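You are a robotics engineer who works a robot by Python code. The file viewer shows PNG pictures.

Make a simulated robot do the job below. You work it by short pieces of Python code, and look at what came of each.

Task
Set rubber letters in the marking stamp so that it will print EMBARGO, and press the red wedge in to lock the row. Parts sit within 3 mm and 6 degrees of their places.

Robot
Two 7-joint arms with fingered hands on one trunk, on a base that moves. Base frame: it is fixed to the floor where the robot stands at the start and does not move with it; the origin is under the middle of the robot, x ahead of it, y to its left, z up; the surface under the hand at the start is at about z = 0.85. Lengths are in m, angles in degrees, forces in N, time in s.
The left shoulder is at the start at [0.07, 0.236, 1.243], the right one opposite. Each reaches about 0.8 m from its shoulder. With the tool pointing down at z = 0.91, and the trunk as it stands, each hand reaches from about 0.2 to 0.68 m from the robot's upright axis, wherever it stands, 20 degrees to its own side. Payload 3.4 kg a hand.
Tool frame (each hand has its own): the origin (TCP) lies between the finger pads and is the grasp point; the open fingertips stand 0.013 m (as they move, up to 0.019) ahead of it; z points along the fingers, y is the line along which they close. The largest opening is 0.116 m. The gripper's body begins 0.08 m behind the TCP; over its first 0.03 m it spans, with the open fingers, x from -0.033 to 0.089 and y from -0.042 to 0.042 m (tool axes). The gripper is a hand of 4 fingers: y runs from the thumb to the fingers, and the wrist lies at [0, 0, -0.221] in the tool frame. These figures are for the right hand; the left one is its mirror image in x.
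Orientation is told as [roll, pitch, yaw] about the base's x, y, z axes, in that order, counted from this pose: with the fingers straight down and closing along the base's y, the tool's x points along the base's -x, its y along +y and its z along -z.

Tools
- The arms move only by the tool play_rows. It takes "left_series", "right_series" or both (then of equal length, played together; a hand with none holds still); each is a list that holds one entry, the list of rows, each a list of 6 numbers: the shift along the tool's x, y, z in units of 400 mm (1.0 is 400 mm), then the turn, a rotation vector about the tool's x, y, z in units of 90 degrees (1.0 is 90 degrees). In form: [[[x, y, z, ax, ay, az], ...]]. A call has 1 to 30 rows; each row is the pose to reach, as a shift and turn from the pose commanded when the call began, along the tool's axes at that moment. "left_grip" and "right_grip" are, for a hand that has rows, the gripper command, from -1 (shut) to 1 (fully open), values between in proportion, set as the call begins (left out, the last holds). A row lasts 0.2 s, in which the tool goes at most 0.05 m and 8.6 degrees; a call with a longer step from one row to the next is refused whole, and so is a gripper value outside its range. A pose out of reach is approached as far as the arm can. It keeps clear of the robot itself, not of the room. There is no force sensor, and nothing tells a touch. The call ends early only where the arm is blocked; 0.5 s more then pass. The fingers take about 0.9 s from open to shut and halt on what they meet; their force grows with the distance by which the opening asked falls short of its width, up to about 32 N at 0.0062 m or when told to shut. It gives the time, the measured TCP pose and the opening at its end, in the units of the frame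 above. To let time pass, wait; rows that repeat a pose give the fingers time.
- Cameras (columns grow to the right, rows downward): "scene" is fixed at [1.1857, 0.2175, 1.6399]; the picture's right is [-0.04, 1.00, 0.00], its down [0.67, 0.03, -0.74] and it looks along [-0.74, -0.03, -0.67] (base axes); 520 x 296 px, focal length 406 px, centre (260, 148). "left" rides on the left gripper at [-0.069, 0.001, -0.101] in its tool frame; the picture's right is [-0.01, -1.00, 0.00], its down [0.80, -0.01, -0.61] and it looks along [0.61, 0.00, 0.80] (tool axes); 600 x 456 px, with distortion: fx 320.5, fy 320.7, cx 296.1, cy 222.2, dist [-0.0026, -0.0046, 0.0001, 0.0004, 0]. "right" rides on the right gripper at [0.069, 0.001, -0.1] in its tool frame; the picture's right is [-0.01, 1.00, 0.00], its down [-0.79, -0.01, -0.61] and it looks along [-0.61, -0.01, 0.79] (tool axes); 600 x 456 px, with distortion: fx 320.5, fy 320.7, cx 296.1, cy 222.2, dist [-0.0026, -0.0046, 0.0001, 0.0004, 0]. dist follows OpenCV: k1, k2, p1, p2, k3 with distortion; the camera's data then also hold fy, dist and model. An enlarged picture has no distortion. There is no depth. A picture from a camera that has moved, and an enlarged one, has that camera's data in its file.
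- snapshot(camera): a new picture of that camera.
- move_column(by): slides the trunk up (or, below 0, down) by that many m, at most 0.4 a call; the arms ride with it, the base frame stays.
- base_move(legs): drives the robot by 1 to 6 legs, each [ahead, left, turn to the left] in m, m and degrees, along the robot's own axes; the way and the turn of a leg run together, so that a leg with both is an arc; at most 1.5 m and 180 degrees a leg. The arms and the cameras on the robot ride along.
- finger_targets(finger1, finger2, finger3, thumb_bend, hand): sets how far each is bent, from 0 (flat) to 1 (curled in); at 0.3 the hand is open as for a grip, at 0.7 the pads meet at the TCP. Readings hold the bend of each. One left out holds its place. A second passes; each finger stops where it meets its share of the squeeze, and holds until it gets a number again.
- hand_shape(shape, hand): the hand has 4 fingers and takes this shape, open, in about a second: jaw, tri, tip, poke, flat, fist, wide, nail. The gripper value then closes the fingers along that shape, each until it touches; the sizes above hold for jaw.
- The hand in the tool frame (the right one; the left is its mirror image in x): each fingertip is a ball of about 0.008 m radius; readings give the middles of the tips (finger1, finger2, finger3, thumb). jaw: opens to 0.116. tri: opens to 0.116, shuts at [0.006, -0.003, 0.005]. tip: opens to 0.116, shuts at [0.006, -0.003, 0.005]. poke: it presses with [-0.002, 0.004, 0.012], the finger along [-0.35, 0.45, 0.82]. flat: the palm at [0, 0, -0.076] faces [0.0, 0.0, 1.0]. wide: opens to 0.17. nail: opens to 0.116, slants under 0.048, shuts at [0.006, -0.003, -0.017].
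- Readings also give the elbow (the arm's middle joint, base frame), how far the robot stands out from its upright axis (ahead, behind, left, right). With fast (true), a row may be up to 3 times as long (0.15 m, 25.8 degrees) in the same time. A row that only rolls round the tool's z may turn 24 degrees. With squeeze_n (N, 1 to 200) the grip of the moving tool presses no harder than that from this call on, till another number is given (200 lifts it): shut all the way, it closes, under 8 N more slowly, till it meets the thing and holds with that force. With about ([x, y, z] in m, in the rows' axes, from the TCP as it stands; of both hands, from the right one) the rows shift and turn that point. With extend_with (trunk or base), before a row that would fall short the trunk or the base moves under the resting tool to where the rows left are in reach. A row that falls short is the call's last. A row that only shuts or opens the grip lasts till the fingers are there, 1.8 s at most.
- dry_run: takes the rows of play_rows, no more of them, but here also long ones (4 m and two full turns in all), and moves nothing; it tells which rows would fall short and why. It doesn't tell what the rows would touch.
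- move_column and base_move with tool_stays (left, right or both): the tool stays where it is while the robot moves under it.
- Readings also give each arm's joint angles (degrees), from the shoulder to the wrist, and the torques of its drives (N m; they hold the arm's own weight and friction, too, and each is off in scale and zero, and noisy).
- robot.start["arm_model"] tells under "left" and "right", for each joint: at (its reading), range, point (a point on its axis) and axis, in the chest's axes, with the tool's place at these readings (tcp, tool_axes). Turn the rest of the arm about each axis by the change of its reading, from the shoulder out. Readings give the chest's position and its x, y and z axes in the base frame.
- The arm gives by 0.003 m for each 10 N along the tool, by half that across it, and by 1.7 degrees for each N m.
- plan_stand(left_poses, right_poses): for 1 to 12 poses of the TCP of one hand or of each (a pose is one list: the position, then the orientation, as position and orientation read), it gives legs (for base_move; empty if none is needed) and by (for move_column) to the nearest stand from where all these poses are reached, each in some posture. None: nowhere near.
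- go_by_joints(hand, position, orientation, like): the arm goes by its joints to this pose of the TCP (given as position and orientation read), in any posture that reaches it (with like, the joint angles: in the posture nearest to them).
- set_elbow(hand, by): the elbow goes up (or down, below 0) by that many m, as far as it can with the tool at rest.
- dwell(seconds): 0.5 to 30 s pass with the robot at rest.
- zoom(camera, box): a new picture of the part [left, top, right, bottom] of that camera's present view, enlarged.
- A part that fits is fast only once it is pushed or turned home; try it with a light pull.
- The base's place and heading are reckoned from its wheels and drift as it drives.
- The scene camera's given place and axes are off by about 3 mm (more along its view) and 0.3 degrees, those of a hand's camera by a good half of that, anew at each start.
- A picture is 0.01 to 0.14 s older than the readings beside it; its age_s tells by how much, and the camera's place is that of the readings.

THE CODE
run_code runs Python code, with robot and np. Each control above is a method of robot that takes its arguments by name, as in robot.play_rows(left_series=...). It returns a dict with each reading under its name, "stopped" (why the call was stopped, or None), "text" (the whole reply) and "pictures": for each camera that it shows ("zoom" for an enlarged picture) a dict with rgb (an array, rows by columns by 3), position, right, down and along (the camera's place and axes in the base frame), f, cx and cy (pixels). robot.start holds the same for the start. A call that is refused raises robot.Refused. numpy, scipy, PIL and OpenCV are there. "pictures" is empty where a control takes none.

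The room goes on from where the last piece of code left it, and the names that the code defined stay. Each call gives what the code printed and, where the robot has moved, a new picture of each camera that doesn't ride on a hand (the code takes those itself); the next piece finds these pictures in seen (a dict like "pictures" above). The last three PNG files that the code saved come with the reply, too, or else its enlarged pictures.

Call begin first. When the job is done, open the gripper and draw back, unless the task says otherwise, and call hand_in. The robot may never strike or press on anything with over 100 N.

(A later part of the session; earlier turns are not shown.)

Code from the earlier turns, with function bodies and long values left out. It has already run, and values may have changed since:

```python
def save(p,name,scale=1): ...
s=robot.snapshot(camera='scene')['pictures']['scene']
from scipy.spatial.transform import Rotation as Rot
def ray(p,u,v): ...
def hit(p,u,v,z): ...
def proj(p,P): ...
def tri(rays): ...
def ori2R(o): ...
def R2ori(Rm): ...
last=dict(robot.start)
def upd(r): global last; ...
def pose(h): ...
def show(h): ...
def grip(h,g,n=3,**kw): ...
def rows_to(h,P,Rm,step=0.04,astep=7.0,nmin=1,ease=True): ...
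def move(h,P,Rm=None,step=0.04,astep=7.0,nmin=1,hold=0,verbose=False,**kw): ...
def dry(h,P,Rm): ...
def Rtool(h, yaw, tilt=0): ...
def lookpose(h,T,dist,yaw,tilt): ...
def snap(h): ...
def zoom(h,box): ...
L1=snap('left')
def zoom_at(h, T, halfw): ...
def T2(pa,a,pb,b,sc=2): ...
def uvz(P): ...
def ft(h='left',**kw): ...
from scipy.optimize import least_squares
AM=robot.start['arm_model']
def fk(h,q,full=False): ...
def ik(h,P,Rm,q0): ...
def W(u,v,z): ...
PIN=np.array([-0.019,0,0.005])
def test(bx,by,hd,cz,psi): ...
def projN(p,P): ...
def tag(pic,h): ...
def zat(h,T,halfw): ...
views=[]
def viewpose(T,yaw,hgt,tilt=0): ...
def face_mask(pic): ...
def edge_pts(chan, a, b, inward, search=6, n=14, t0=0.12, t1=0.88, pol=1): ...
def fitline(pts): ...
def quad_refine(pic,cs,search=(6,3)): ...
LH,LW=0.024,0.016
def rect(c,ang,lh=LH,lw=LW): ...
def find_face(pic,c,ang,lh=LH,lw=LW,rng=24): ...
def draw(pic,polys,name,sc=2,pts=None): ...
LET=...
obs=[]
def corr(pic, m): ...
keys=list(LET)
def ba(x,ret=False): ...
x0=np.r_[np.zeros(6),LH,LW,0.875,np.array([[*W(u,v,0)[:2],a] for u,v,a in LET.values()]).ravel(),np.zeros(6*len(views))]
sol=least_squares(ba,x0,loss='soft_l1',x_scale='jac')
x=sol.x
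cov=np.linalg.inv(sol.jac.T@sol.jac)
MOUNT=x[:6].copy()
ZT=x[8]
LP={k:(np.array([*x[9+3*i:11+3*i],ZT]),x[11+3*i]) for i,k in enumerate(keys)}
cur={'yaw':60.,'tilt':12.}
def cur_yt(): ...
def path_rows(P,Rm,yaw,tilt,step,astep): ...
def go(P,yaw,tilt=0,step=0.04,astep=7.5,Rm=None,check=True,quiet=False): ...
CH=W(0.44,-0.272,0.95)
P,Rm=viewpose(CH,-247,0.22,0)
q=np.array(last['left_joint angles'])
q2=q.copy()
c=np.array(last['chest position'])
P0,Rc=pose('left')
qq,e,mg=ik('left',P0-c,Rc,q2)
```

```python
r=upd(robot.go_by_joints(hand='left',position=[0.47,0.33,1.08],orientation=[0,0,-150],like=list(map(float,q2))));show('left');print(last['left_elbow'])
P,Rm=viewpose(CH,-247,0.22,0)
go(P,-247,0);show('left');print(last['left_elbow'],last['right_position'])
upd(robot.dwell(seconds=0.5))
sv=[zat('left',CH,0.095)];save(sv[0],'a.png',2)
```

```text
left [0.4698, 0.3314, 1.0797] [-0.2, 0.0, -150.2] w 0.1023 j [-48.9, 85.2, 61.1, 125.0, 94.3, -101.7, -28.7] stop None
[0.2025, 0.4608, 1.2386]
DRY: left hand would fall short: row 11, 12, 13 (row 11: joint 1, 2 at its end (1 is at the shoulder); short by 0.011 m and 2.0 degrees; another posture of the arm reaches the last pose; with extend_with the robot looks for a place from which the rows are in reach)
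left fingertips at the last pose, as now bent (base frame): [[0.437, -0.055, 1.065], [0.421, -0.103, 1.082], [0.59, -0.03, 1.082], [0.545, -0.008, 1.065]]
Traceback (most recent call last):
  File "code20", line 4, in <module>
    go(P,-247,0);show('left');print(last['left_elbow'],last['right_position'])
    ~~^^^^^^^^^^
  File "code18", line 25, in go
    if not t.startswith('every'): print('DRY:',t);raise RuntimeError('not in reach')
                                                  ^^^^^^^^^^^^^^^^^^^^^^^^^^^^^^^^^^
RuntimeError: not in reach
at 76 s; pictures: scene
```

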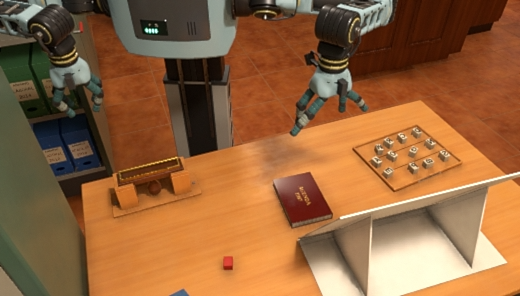

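```python
q=np.array(last['left_joint angles']);c=np.array(last['chest position'])
def ik_near(P,Rm,q0,w=0.02):
    rg=np.array(AM['left']['range'])
    def res(q):
        p,r=fk('left',q);return np.r_[(p-P)*1000,Rot.from_matrix(r.T@Rm).as_rotvec(degrees=True)*3,w*(q-q0)]
    return least_squares(res,q0,bounds=(rg[:,0],rg[:,1])).x
for Pt,yaw in (([0.49,0.2,1.08],-180),([0.50,0.10,1.08],-200)):
    qq=ik_near(np.array(Pt)-c,Rtool('left',yaw),np.array([90,55,-90,120,95,-95,-40.]));print(qq)
    for s_ in np.linspace(0,1,7):
        p,r_,pts=fk('left',q+(qq-q)*s_,True);print(p+c,pts[3]+c,R2ori(r_))
```

```text
[ 95.2775  72.0529 -84.9495 128.0207  97.6802 -96.9012 -33.4886]
[0.4689 0.3283 1.0819] [0.2004 0.4584 1.2391] [  -0.0456    0.2351 -150.1817]
[0.4704 0.3099 1.0734] [0.2037 0.4574 1.2238] [   3.5668   -1.4575 -152.3184]
[0.4758 0.2816 1.0678] [0.2172 0.4548 1.2103] [   7.0264   -2.6533 -156.6438]
[0.4822 0.2487 1.0669] [0.239  0.4508 1.2044] [   9.1752   -2.8632 -162.7262]
[0.4869 0.219  1.0698] [0.2646 0.4457 1.2105] [   8.9422   -2.135  -169.5373]
[0.489  0.2006 1.0745] [0.2872 0.4403 1.2301] [   5.7852   -0.9995 -175.7533]
[0.49 0.2  1.08] [0.3003 0.4352 1.2612] [ -0.0003  -0.0007 179.9997]
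[ 95.0139  51.2293 -85.0426 123.2076  97.661  -95.6253 -37.4996]
[0.4689 0.3283 1.0819] [0.2004 0.4584 1.2391] [  -0.0456    0.2351 -150.1817]
[0.4695 0.3101 1.0662] [0.1968 0.4559 1.2088] [   6.6259   -3.0059 -150.855 ]
[0.4806 0.2649 1.056 ] [0.2167 0.4484 1.1777] [  13.985    -5.4869 -156.762 ]
[0.4938 0.2032 1.0581] [0.2575 0.4357 1.1608] [  19.2999   -5.4597 -167.1351]
[0.4993 0.1427 1.0684] [0.3088 0.4188 1.1691] [  19.512    -3.0947 -179.6505]
[0.4975 0.103  1.0766] [0.3553 0.3993 1.2064] [ 12.8688  -0.5782 168.3944]
[0.5  0.1  1.08] [0.3821 0.3791 1.2679] [  0.0001   0.     159.9999]
at 76 s; pictures: none, as the robot has not moved
```

```python
r=upd(robot.go_by_joints(hand='left',position=[0.50,0.10,1.08],orientation=[0,0,160],like=list(map(float,qq))));show('left');print(last['left_elbow'])
cur['yaw']=-200
P,Rm=viewpose(CH,-247,0.22,0)
go(P,-247,0);show('left');print(last['left_elbow'],last['right_position'])
upd(robot.dwell(seconds=0.5))
sv=[zat('left',CH,0.095)];save(sv[0],'a.png',2)
```

```text
left [0.4993, 0.0994, 1.0803] [-0.1, -0.2, 160.1] w 0.1023 j [91.8, 50.8, -81.8, 123.6, 96.3, -97.5, -36.6] stop None
[0.3854, 0.3773, 1.2595]
left [0.4965, -0.0484, 1.0698] [0.0, 0.1, 112.9] w 0.1023 j [91.2, 20.5, -83.6, 108.5, 93.1, -95.9, -68.8] stop None
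[0.4552, 0.2564, 1.2595] [0.3989, -0.257, 1.0483]
at 84 s; pictures: scene, a.png
```

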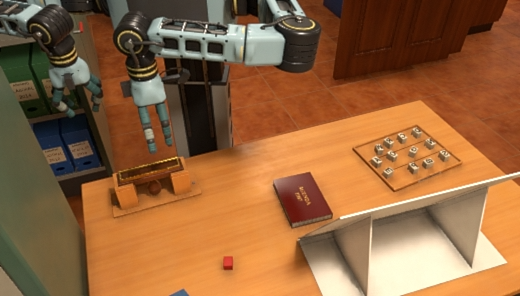

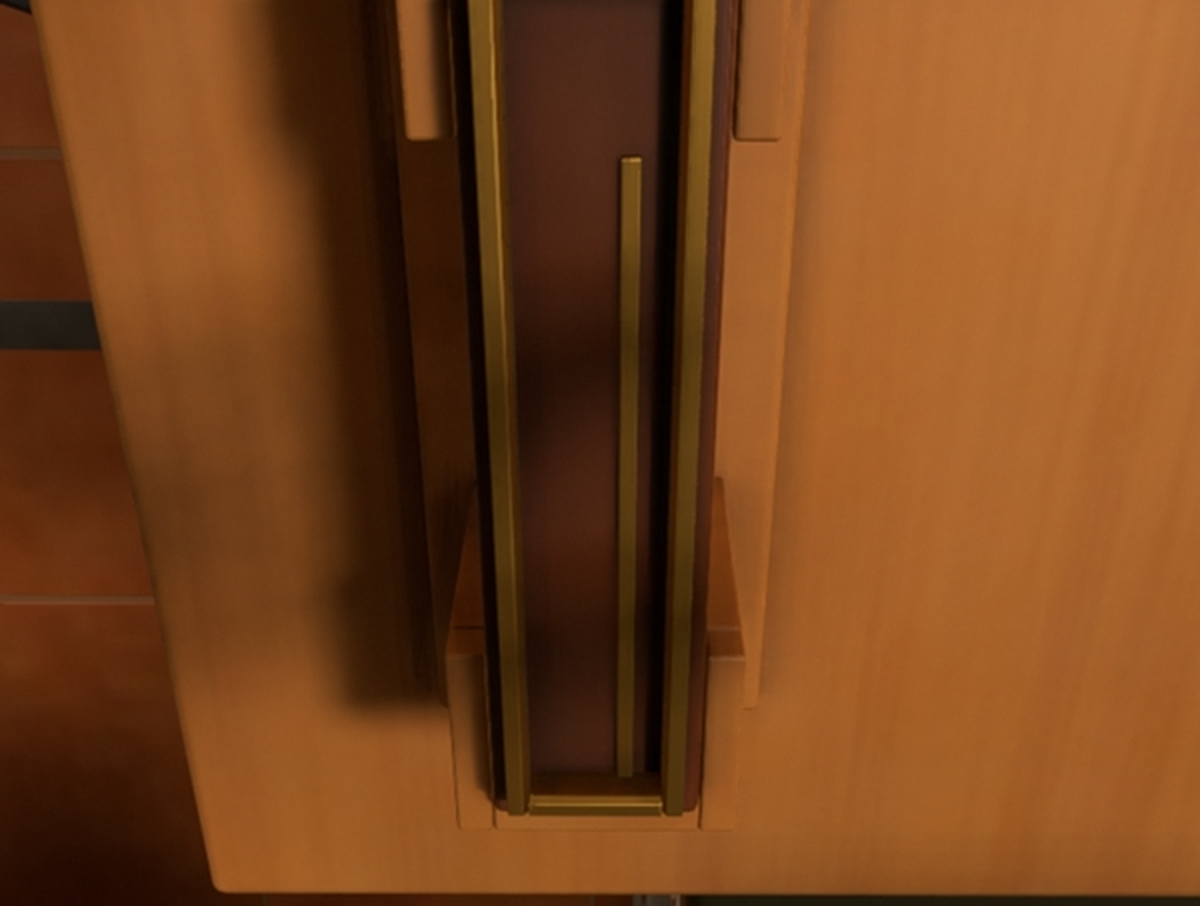

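```python
E0=W(0.441,-0.335,0.948);E1=W(0.44,-0.212,0.948)
def look(T,yaw,hg,tilt,hw):
    P,Rm=viewpose(T,yaw,hg,tilt);go(P,yaw,tilt);upd(robot.dwell(seconds=0.5));return corr(zat('left',T,hw),MOUNT)
a0=look(E0,-247,0.15,0,0.03)
a1=look(E1,-247,0.15,0,0.04)
b1=look(E1,-157,0.16,-10,0.04)
show('left')
save(a0,'a.png',2);save(a1,'b.png',2);save(b1,'c.png',2)
```

```text
left [0.4624, -0.0359, 1.0199] [-0.3, 10.2, -157.1] w 0.1023 j [88.0, 20.0, -89.0, 121.5, 80.2, -97.2, 33.7] stop None
at 91 s; pictures: scene, a.png, b.png, c.png
```

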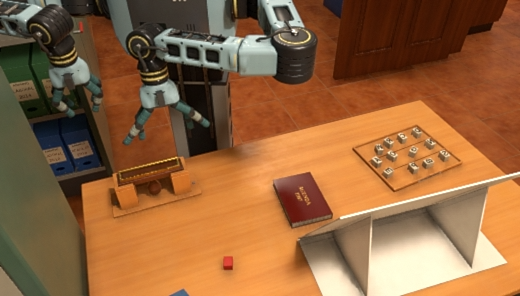

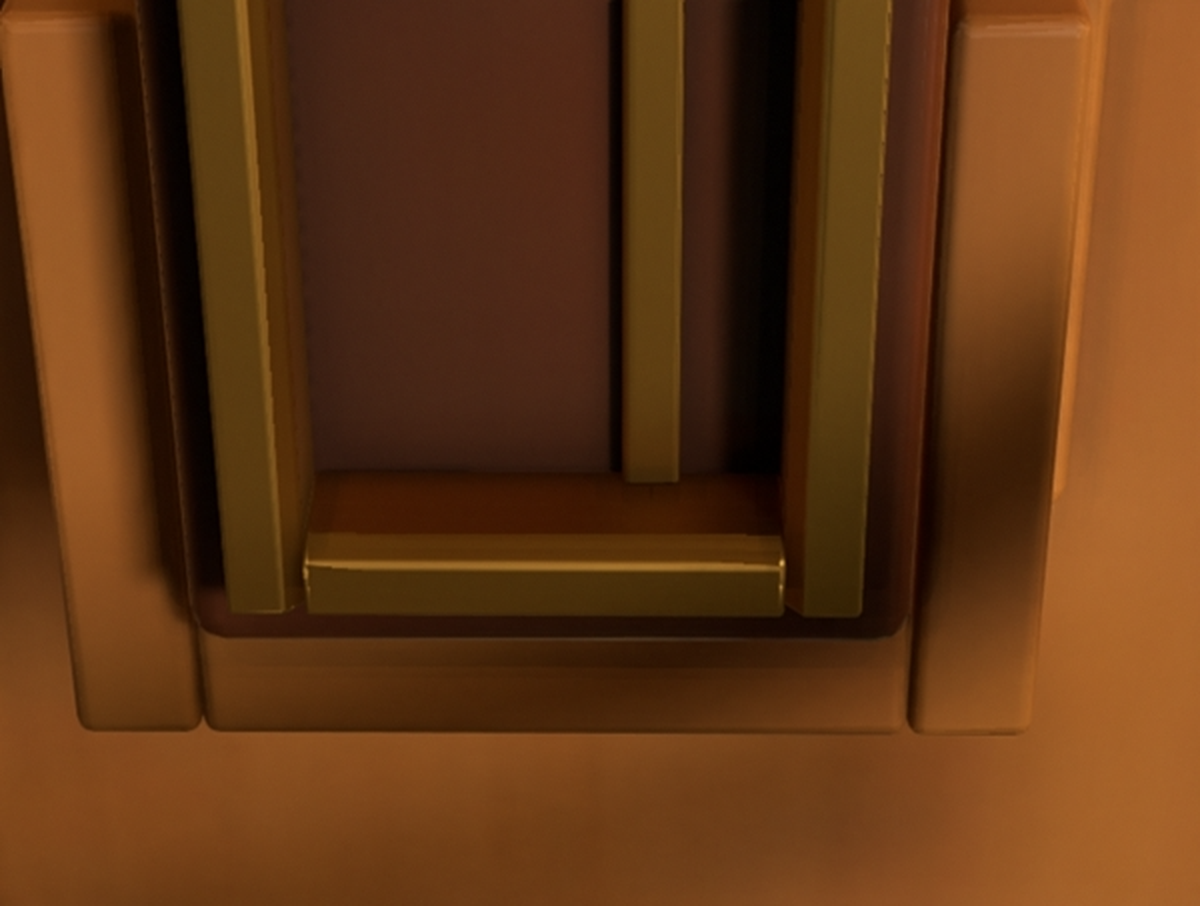

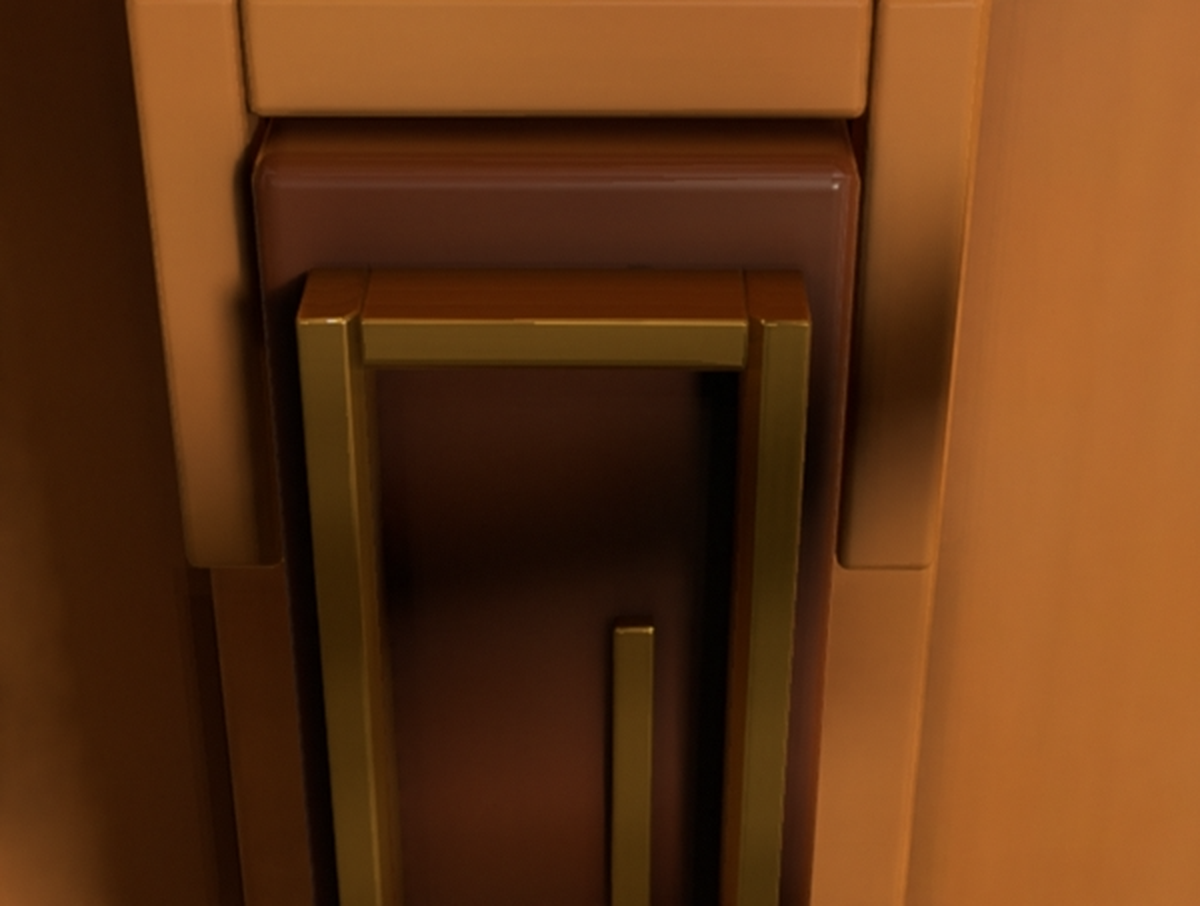

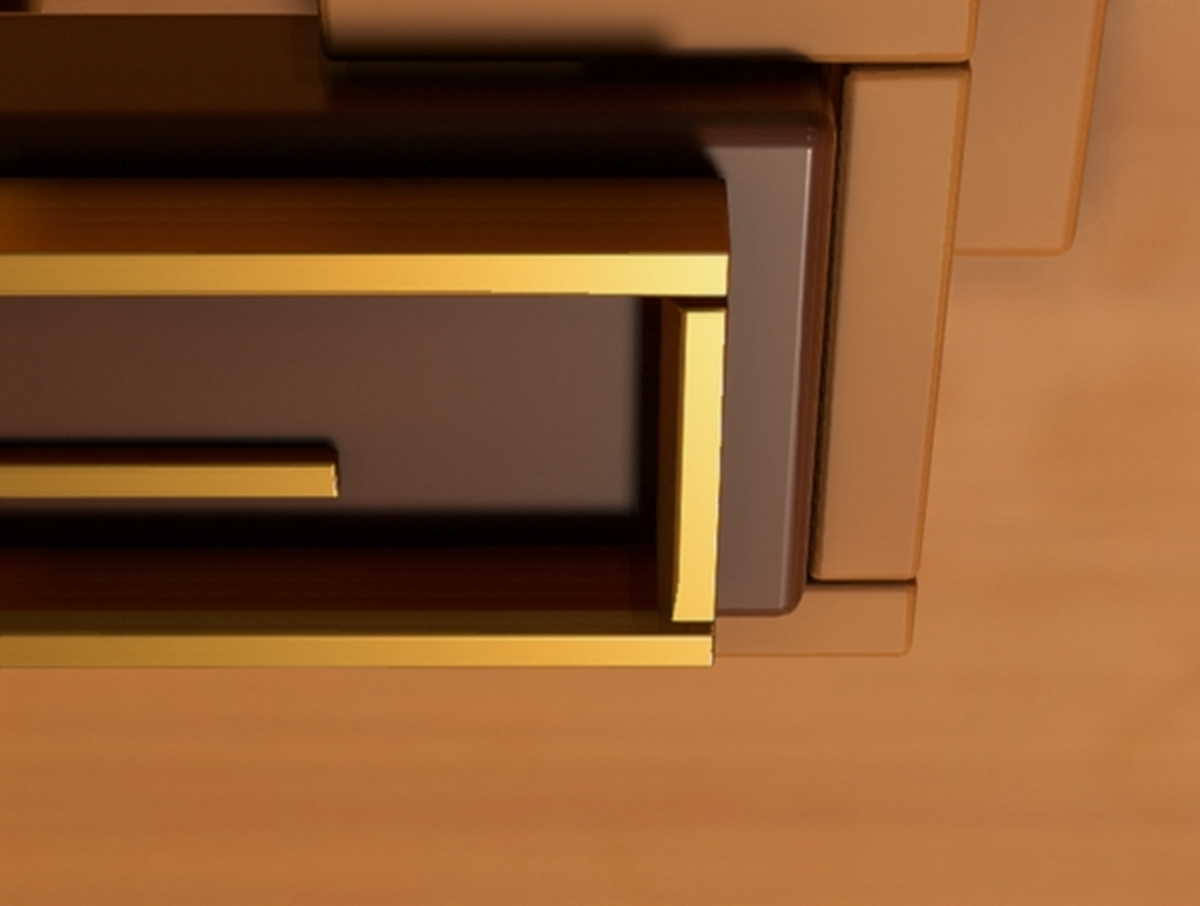

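```python
b0=look(E0,-157,0.16,0,0.03)
c0=look(E0,-67,0.16,0,0.035)
c1=look(E1,-67,0.16,0,0.04)
show('left')
save(b0,'a.png',2);save(c0,'b.png',2);save(c1,'c.png',2)
```

```text
left [0.4925, -0.0294, 1.0064] [-0.1, -0.2, -66.9] w 0.1023 j [80.7, 24.7, -83.2, 113.0, 83.2, -95.7, 110.6] stop None
at 98 s; pictures: scene, a.png, b.png, c.png
```

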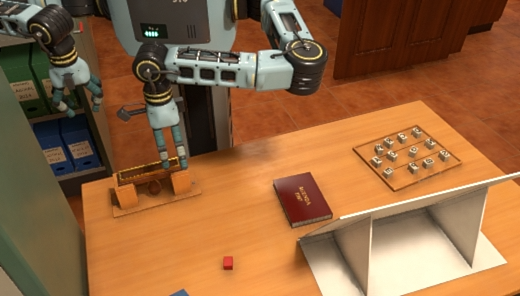

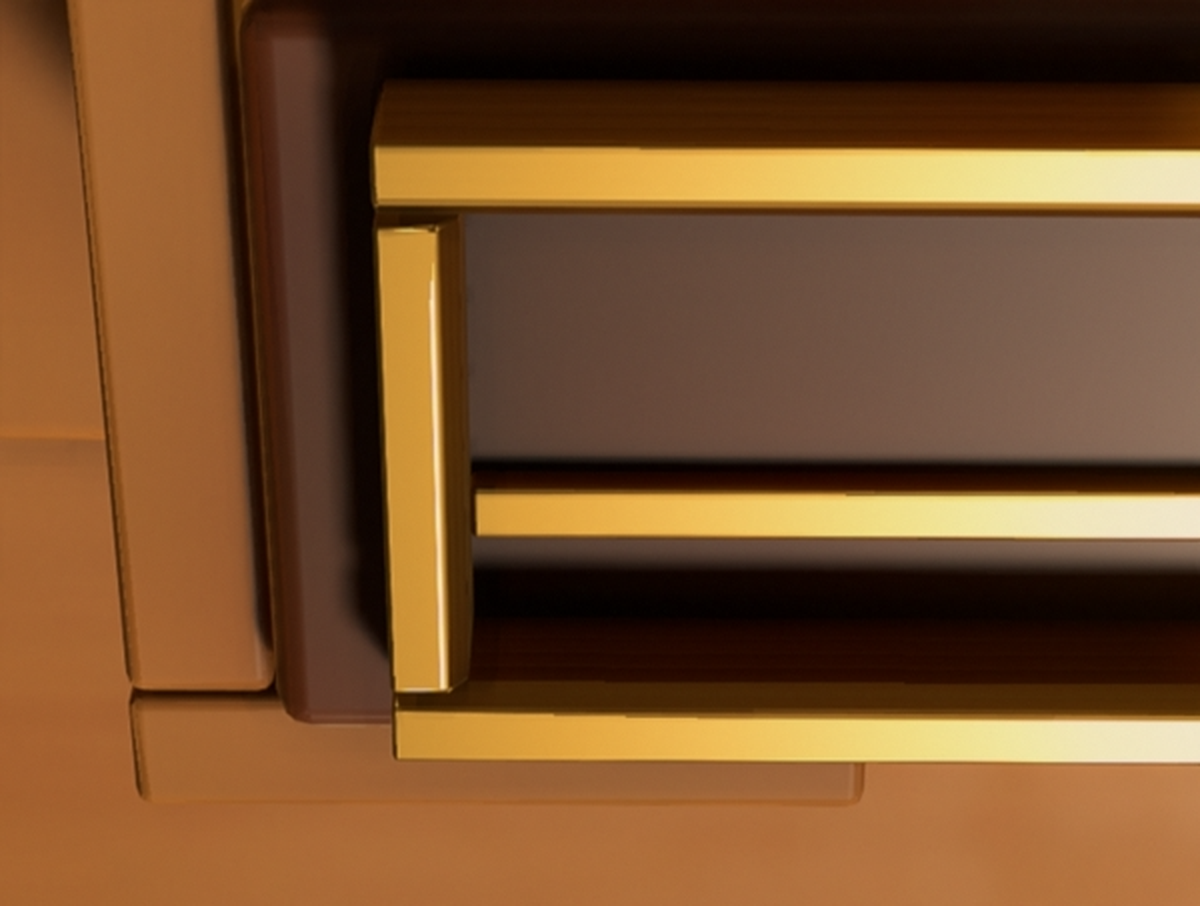

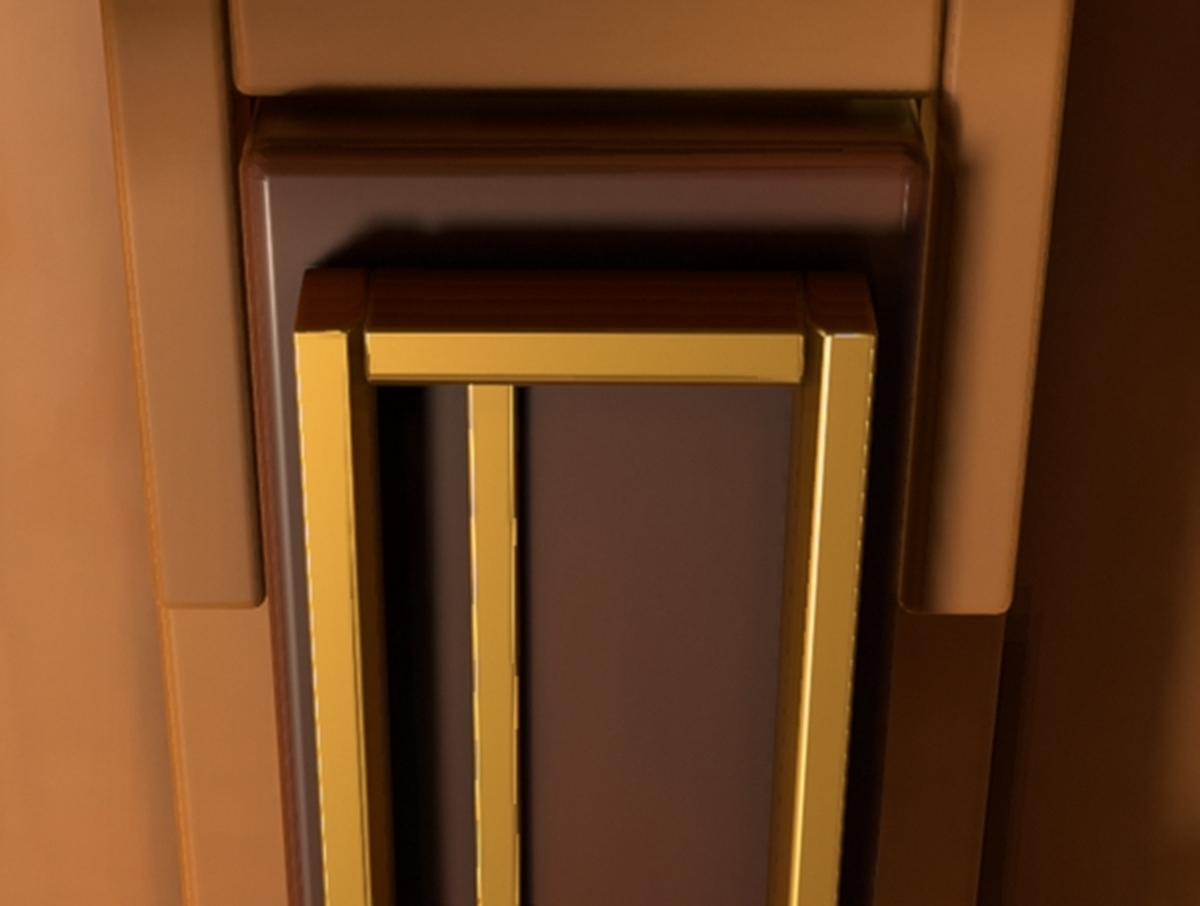

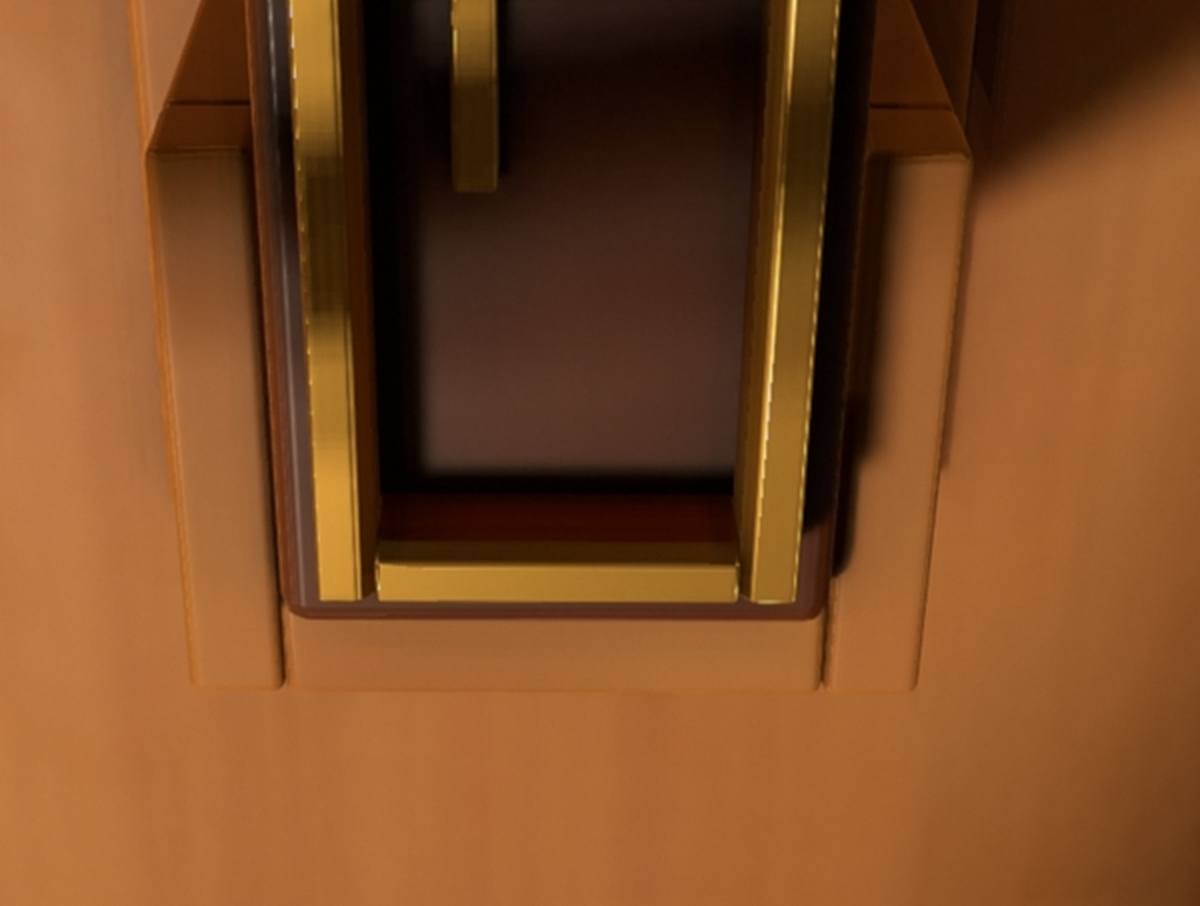

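```python
def TN(*pp):
    P,e=tri([ray(p,a[0]/2,a[1]/2) for p,a in pp]);print((uvz(P)*1000).round(2),(np.array(e)*1000).round(2));return P
n0=TN((a0,(231,613)),(b0,(374,146)),(c0,(876,335)))
f0=TN((a0,(862,617)),(b0,(395,759)),(c0,(295,332)))
n1=TN((a1,(297,319)),(b1,(730,254)),(c1,(797,603)))
f1=TN((a1,(811,321)),(b1,(714,667)),(c1,(319,600)))
TN((a1,(614,628)),(b1,(338,463)),(c1,(498,191)));TN((a1,(654,628)),(b1,(338,497)),(c1,(454,191)))
TN((a1,(305,268)),(b1,(725,181)));TN((b0,(384,80)),(c0,(867,272)))
zt=np.mean([n0[2],f0[2],n1[2],f1[2]])
for p,pts in ((a0,[(231,613),(862,617),(307,613),(783,616)]),(b0,[(374,146),(395,759)]),(c0,[(876,335),(295,332)]),(a1,[(297,319),(811,321),(361,319),(747,320)]),(b1,[(730,254),(714,667)]),(c1,[(797,603),(319,600)])):
    print([(uvz(hit(p,a[0]/2,a[1]/2,zt))*1000).round(1)[:2] for a in pts])
for p,pts in ((a0,[(316,471),(780,474)]),(c1,[(382,494),(733,494)]),(a1,[(305,268),(804,270)]),(c0,[(303,268),(867,272)])):
    print('floor',[(uvz(hit(p,a[0]/2,a[1]/2,zt-0.010))*1000).round(1)[:2] for a in pts])
```

```text
[ 423.9  -343.65  947.37] [0.39 0.63 0.68]
[ 456.84 -343.31  947.26] [0.35 0.51 0.58]
[ 423.27 -201.99  947.66] [0.94 0.5  0.52]
[ 456.49 -201.59  947.47] [0.85 0.41 0.52]
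[ 444.27 -228.14  940.68] [0.91 0.4  0.6 ]
[ 447.17 -228.17  940.66] [0.9  0.41 0.55]
[ 422.6  -201.69  940.22] [0.7 0.7]
[ 423.62 -344.08  939.63] [0.56 0.56]
[array([ 424. , -343.2]), array([ 456.9, -342.8]), array([ 428. , -343.1]), array([ 452.8, -342.9])]
[array([ 424.5, -343.8]), array([ 457.3, -343.5])]
[array([ 423.3, -343.9]), array([ 456.3, -343.5])]
[array([ 422.4, -201.6]), array([ 455.7, -201.3]), array([ 426.5, -201.6]), array([ 451.5, -201.3])]
[array([ 424. , -202.1]), array([ 457. , -201.6])]
[array([ 423.7, -202.2]), array([ 457. , -201.8])]
floor [array([ 427.8, -339.8]), array([ 452.9, -339.6])]
floor [array([ 453. , -205.1]), array([ 427.8, -205.6])]
floor [array([ 421.9, -202.1]), array([ 455.9, -201.7])]
floor [array([ 456.6, -343.3]), array([ 423. , -343.6])]
at 98 s; pictures: none, as the robot has not moved
```

```python
o,d1=ray(L1,812/1.5,220/1.5);_,d2=ray(L1,900/1.5,135/1.5);nn=np.cross(d1,d2)
so,sd=ray(s,341,218);tt=(o-so)@nn/(sd@nn);print('board top corner',so+sd*tt,'bottom',hit(L1,812/1.5,220/1.5,0.85),hit(L1,352/1.5,186/1.5,0.85))
WG=hit(s,228,261,0.872);print(WG)
go([0.53,0.0,1.06],-110,0)
P,Rm=viewpose(WG,-170,0.2,-5);print(P);print(dry('left',P,Rm))
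```

```text
board top corner [0.7769 0.3285 1.1233] bottom [0.6312 0.2811 0.85  ] [0.4905 0.6801 0.85  ]
[0.7054 0.1271 0.872 ]
[0.6671 0.1194 0.9774]
every row is in reach
left fingertips at the last pose, as now bent (base frame): [[0.66, 0.059, 0.972], [0.701, 0.032, 0.991], [0.669, 0.213, 0.992], [0.639, 0.174, 0.972]]
at 100 s; pictures: scene
```

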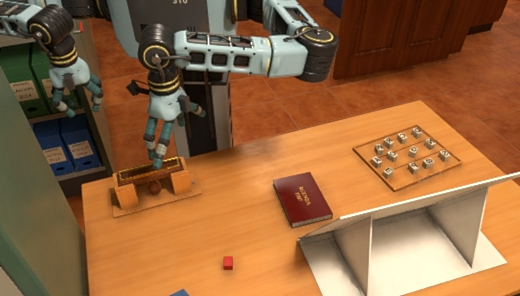

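```python
w0=look(WG,-170,0.17,-8,0.03);show('left');print(last['left_elbow'])
w1=look(WG,-255,0.17,-15,0.03);show('left');print(last['left_elbow'])
w2=look(WG,-215,0.15,-25,0.03);show('left');print(last['left_elbow'])
save(w0,'a.png',2);save(w1,'b.png',2);save(w2,'c.png',2)
```

```text
left [0.678, 0.122, 0.9533] [-0.1, 8.2, -170.0] w 0.1023 j [81.2, 36.7, -88.6, 85.5, 76.0, -81.5, -30.2] stop None
[0.4234, 0.3254, 1.2013]
left [0.6908, 0.1768, 0.9612] [-0.2, 15.0, 105.0] w 0.1023 j [79.2, 45.9, -83.4, 76.8, 93.5, -76.2, -135.9] stop None
[0.398, 0.3605, 1.1944]
left [0.6443, 0.1694, 0.9604] [0.6, 25.0, 145.3] w 0.1023 j [73.0, 63.3, -83.2, 108.4, 75.6, -59.8, -78.3] stop None
[0.3323, 0.4171, 1.1954]
at 109 s; pictures: scene, a.png, b.png, c.png
```

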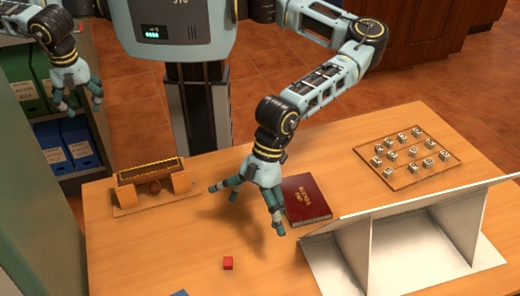

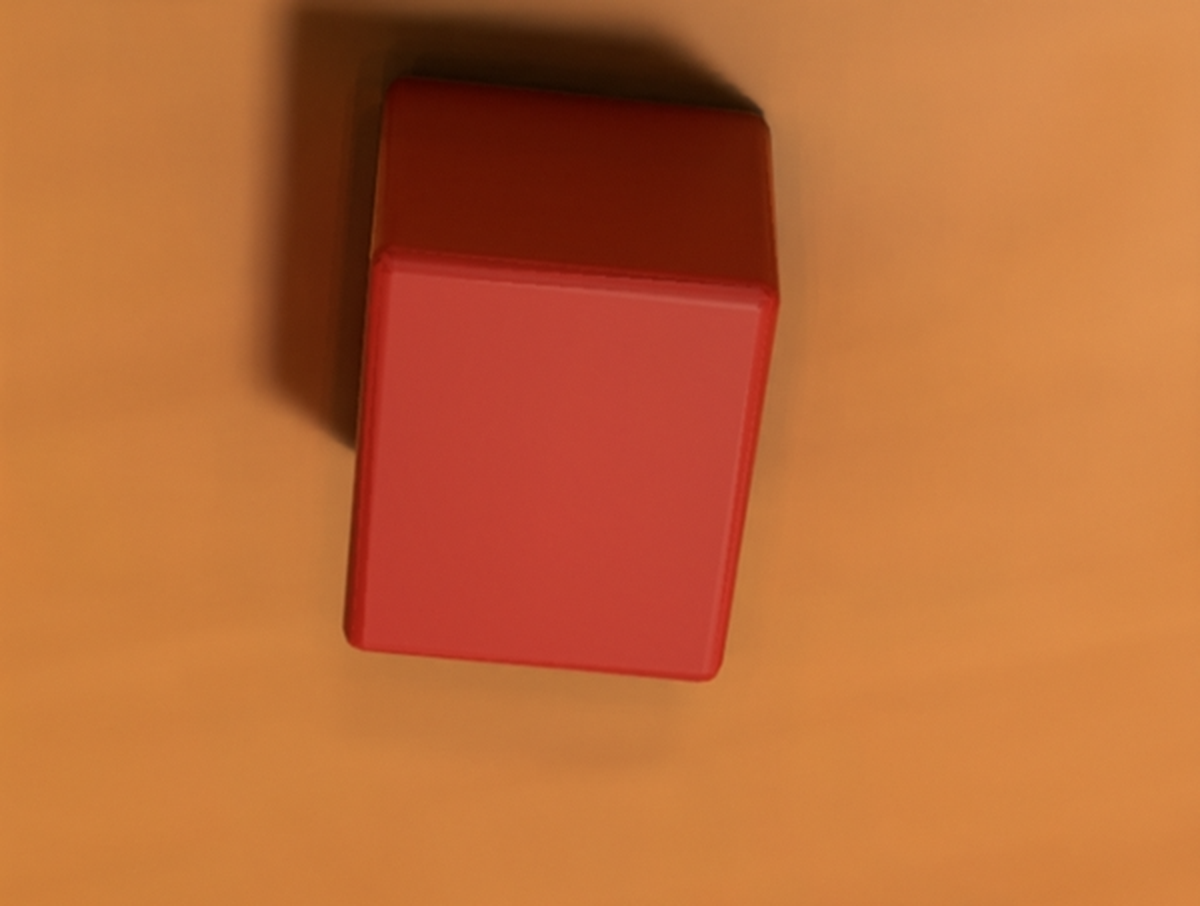

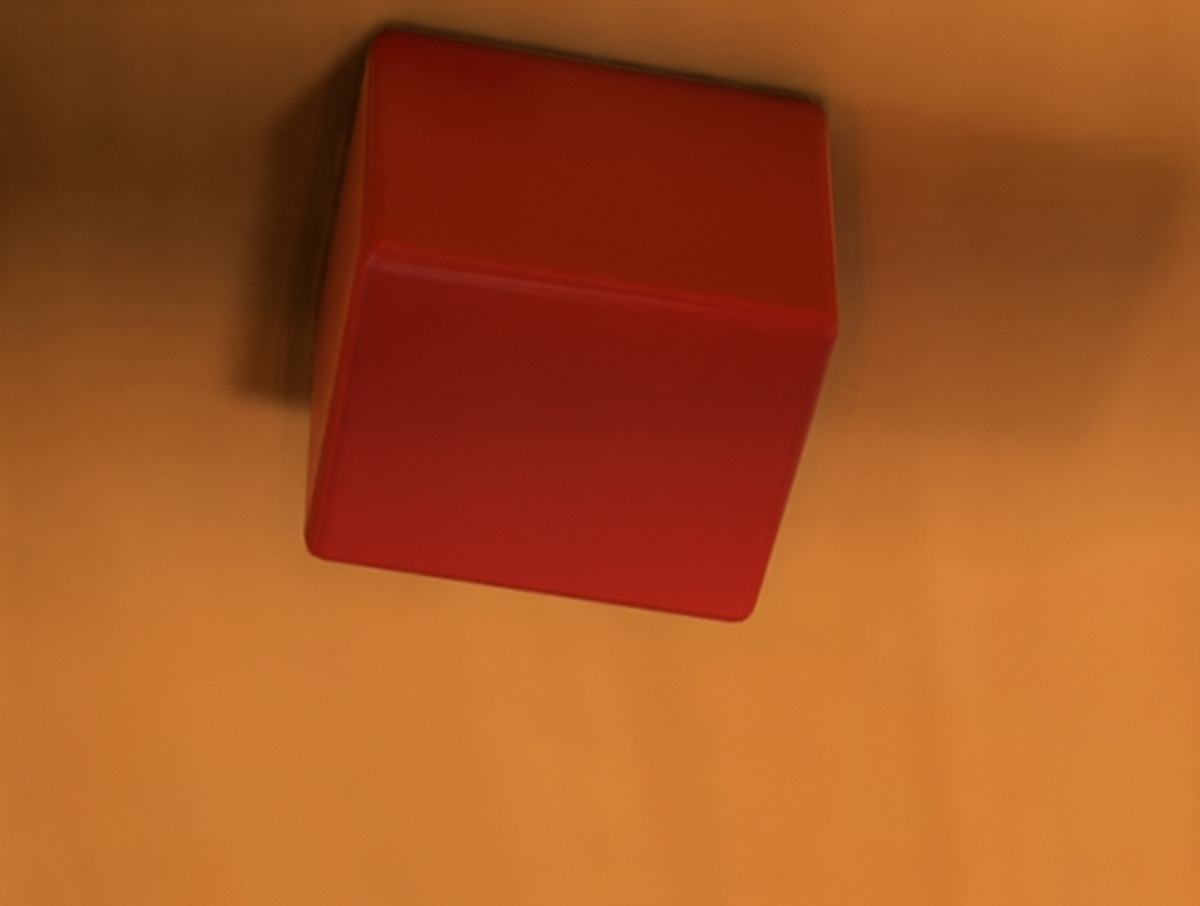

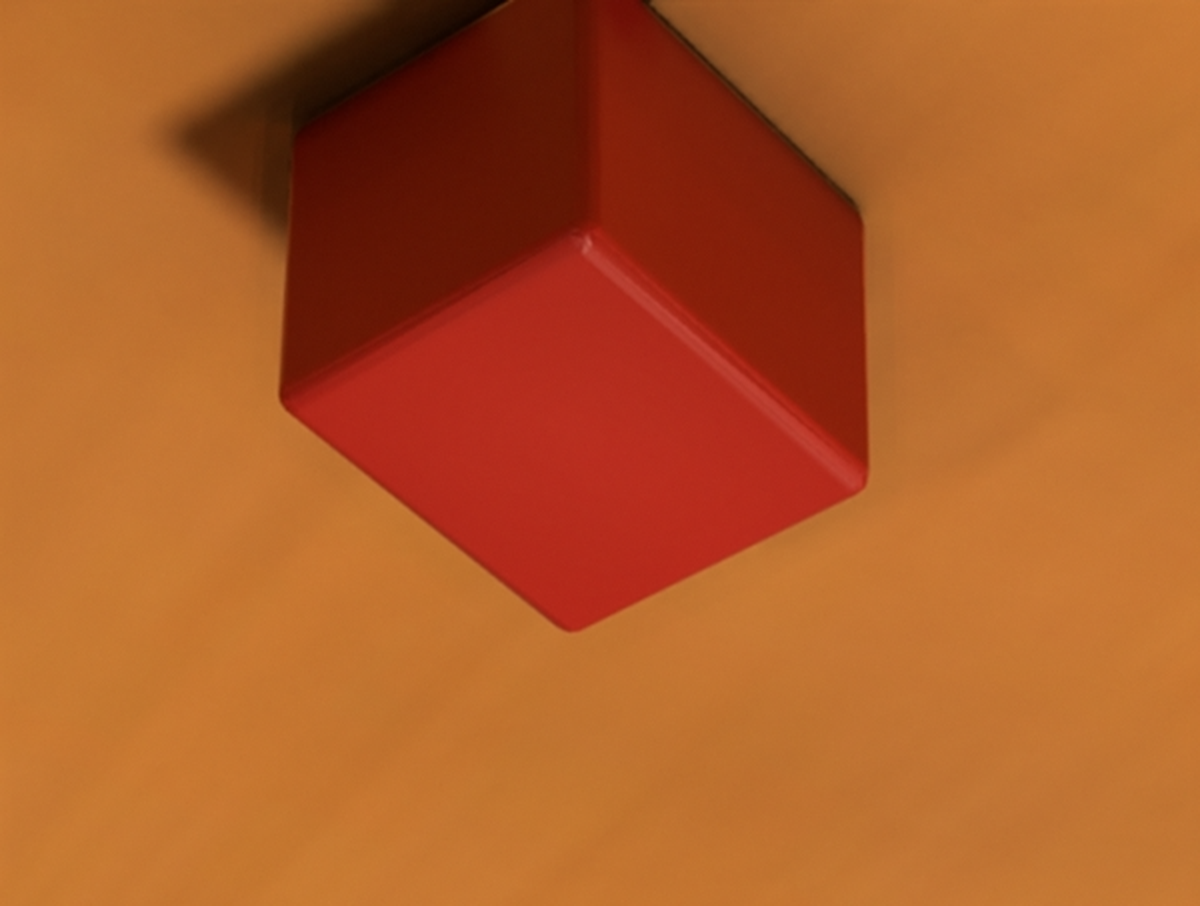

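```python
wa=TN((w0,(370,247)),(w1,(302,555)),(w2,(277,402)))
wb=TN((w0,(780,285)),(w1,(360,240)),(w2,(585,225)))
wc=TN((w0,(718,686)),(w1,(748,627)),(w2,(873,482)))
wd=TN((w0,(342,648)),(w1,(748,627)),(w2,(570,638)))
wc=TN((w0,(718,686)),(w1,(840,318)),(w2,(873,482)))
print([np.linalg.norm(a-b)*1000 for a,b in((wa,wb),(wb,wc),(wc,wd),(wd,wa))])
e=(wc-wb)+(wd-wa);WANG=np.degrees(np.arctan2(e[1],e[0]));WC=(wa+wb+wc+wd)/4;print(WC,WANG)
ba_=TN((w0,(388,72)),(w2,(294,128)));bb_=TN((w0,(768,110)),(w1,(370,22)));bc_=TN((w1,(828,97)),(w2,(864,208)))
print(np.linalg.norm(ba_-bb_),np.linalg.norm(bb_-bc_))
go([0.55,0.15,1.03],-200,0);show('left')
go([0.45,0.35,1.03],-120,0);show('left');print(last['left_elbow'])
```

```text
[ 685.8  -163.48  868.82] [0.74 0.67 0.44]
[ 692.01 -144.24  868.78] [0.7  0.63 0.3 ]
[ 709.08 -151.12  879.4 ] [0.9  7.52 7.27]
[ 708.19 -170.99  868.95] [0.64 0.5  0.4 ]
[ 714.64 -151.83  868.69] [0.84 0.6  0.33]
[np.float64(20.211736977548693), np.float64(23.863759543567497), np.float64(20.22071326650902), np.float64(23.618013218876246)]
[0.7063 0.1272 0.8688] 4.366648969812787
[ 686.89 -164.28  849.02] [0.28 0.28]
[ 691.79 -144.44  851.22] [0.67 0.67]
[ 714.13 -151.52  850.32] [0.22 0.22]
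0.02055484108842999 0.023450556924349147
left [0.549, 0.1493, 1.0289] [-0.4, 0.1, 159.9] w 0.1023 j [85.5, 55.6, -82.3, 115.5, 89.0, -94.8, -50.4] stop None
left [0.451, 0.3503, 1.0313] [0.1, 0.0, -119.8] w 0.1023 j [82.1, 101.2, -78.7, 127.7, 93.3, -91.8, -3.2] stop None
[0.1659, 0.4604, 1.2432]
at 114 s; pictures: scene
```

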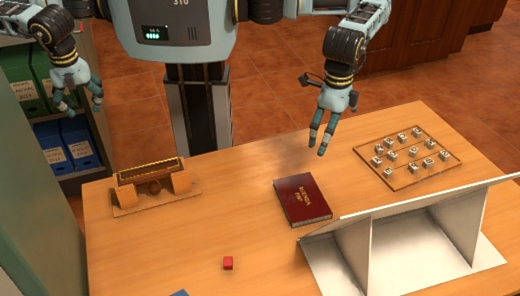

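```python
Pr,e=tri([ray(corr(views[0],MOUNT),748/1.5,610/1.5),ray(corr(views[7],MOUNT),603/1.5,563/1.5)]);print('rim',Pr,e)
TILT=-8
def tcp_for(Ppin,yaw,tilt=TILT): return np.array(Ppin)-Rtool('left',yaw,tilt)@PIN
def gopin(Ppin,yaw,tilt=TILT,**kw): go(tcp_for(Ppin,yaw,tilt),yaw,tilt,**kw)
def pin_now():
    p,Rc=pose('left');f=np.array(last['left_fingertips']);return p+Rc@((f[0]+f[3])/2)
def locate(pic,c,ang,lh=LH,lw=LW,rng=24):
    cs,q=find_face(pic,c,ang,lh,lw,rng)
    if cs is None: return None
    s_=least_squares(lambda x:(projN(pic,rect(x[:3],x[3],lh,lw))-cs).ravel(),np.r_[c,ang],x_scale=[.001,.001,.001,1])
    s2=least_squares(lambda x:(projN(pic,rect(np.r_[x[:2],c[2]],x[2],lh,lw))-cs).ravel(),np.r_[c[:2],ang],x_scale=[.001,.001,1])
    return dict(cs=cs,q=q,free=s_.x,rms=s_.fun.std(),c=np.r_[s2.x[:2],c[2]],ang=s2.x[2],rms2=s2.fun.std())
def hover_letter(k,yaw):
    c,a=LP[k]
    gopin(c+[0,0,0.09],yaw)
    ft(finger1=0.57,thumb_bend=0.57,finger2=0,finger3=0)
    gopin(c+[0,0,0.02],yaw,step=0.025);upd(robot.dwell(seconds=0.5))
    z=corr(zat('left',c,0.04),MOUNT);o=locate(z,c,a,rng=40)
    print(k,'seen',o['c'],o['ang'],'free',o['free'],o['q'],o['rms'],'shift mm',(o['c']-c)*1000)
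    draw(z,[o['cs']],'a.png',1.5);show('left');print(last['left_fingertips'])
    return o
o=hover_letter('E',39.7)
```

```text
rim [0.315  0.4455 0.856 ] [np.float64(0.0002346881798461903), np.float64(0.00023468817984618283)]
E seen [0.4199 0.5243 0.8755] -50.398192625852914 free [  0.4203   0.5247   0.8765 -50.3954] 14 0.18470264547044402 shift mm [-1.0369 -0.1993  0.    ]
left [0.4064, 0.5132, 0.9042] [0.2, 8.1, 39.7] w 0.0421 j [71.3, 103.0, -94.0, 94.5, 96.7, -74.5, 119.2] stop None
[[-0.0184, 0.0295, 0.0047], [0.0194, 0.0911, -0.0102], [0.0187, -0.0913, -0.0104], [-0.0194, -0.0273, 0.0057]]
at 122 s; pictures: scene, a.png
```

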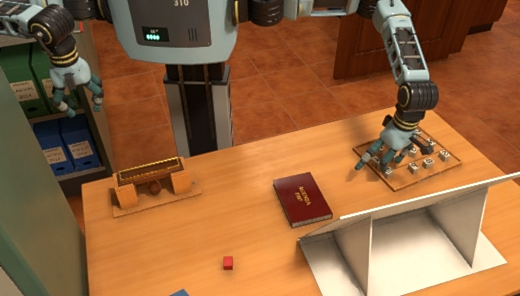

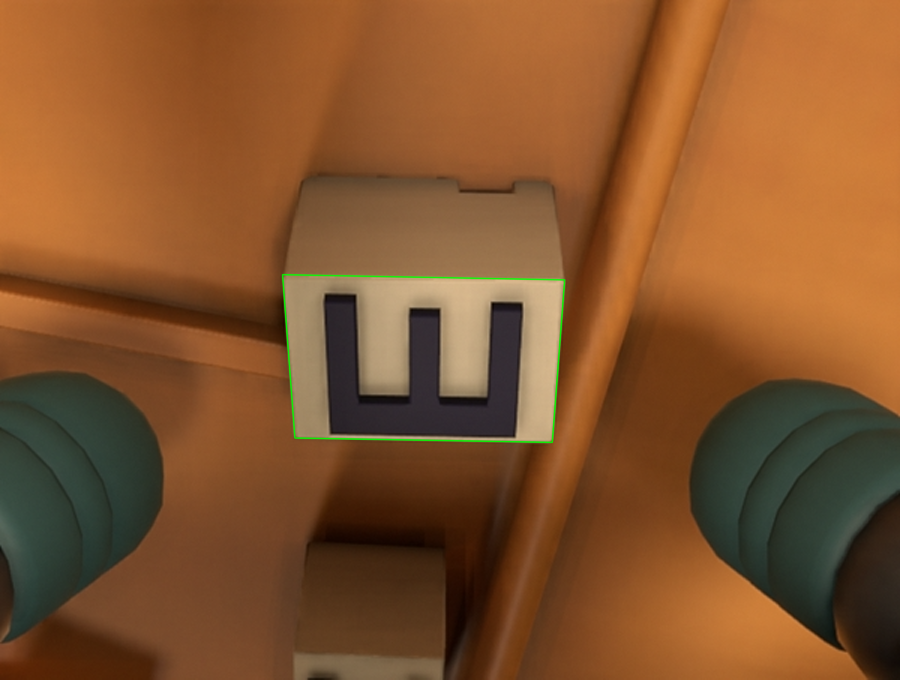

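```python
def nudge(d,rot=(0,0,0),about=None,step=0.005,n=None,**kw):
    # d, rot (deg rotvec) in base axes; about: point in tool frame
    p,Rc=pose('left');dt=Rc.T@np.array(d,float);rv=Rc.T@np.array(rot,float)
    if n is None:n=int(max(1,np.ceil(np.linalg.norm(dt)/step),np.ceil(np.linalg.norm(rv)/3)))
    ab=PIN if about is None else np.array(about)
    rows=[]
    for i in range(1,n+1):
        Ri=Rot.from_rotvec(rv*i/n,degrees=True).as_matrix()
        rows.append(list(np.r_[(dt*i/n+ab-Ri@ab)/0.4,rv*i/n/90]))
    r=upd(robot.play_rows(left_series=[rows],**kw))
    if r['stopped']:print('STOPPED',r['stopped'])
    return r
def pinpos(): 
    p,Rc=pose('left');return p+Rc@PIN
def descend_on(o,depth=0.0055):
    tgt=o['c']-[0,0,depth];d=tgt-pinpos();dy=((o['ang']+90-cur_yt()[0])+90)%180-90
    print('lateral corr',d[:2]*1000,'yaw',dy)
    nudge([d[0],d[1],0],[0,0,dy],squeeze_n=16)
    nudge([0,0,d[2]],step=0.008);upd(robot.dwell(seconds=0.5))
    d=tgt-pinpos();print('err',d*1000)
    if np.abs(d).max()>0.0006: nudge(d);upd(robot.dwell(seconds=0.5));print('err',(tgt-pinpos())*1000)
descend_on(o)
z=corr(zat('left',o['c'],0.04),MOUNT);save(z,'a.png',1.5)
r=ft(finger1=0.72,thumb_bend=0.72);print(r['left_grip_width'],r['left_bend'],r['left_fingertips'])
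upd(robot.dwell(seconds=0.5));print(last['left_grip_width'],last['left_bend'],last['left_fingertips'])
z=corr(zat('left',o['c'],0.04),MOUNT);save(z,'b.png',1.5)
o2=locate(z,o['c'],o['ang']);print(o2)
```

```text
lateral corr [-0.4169 -0.4635] yaw -0.07001226728125687
err [-1.5169  0.5365  0.0961]
err [ 0.2831  0.6365 -0.1039]
0.0209 [0.6, 0.0, 0.0, 0.68] [[-0.0192, 0.0218, 0.0061], [0.0188, 0.094, -0.0129], [0.0187, -0.0913, -0.0104], [-0.0196, -0.0142, 0.0068]]
0.0206 [0.6, 0.0, 0.0, 0.68] [[-0.0188, 0.0205, 0.0062], [0.0188, 0.094, -0.0129], [0.0187, -0.0913, -0.0104], [-0.0196, -0.0142, 0.0068]]
{'cs': array([[354.3784, 189.6715],
       [346.9   , 291.0077],
       [178.5984, 287.8545],
       [165.9821, 187.2524]]), 'q': np.int64(11), 'free': array([  0.4174,   0.5262,   0.876 , -50.4623]), 'rms': np.float64(0.641633076485898), 'c': array([0.4171, 0.526 , 0.8755]), 'ang': np.float64(-50.4673131500553), 'rms2': np.float64(0.7518798651837064)}
at 127 s; pictures: scene, a.png, b.png
```

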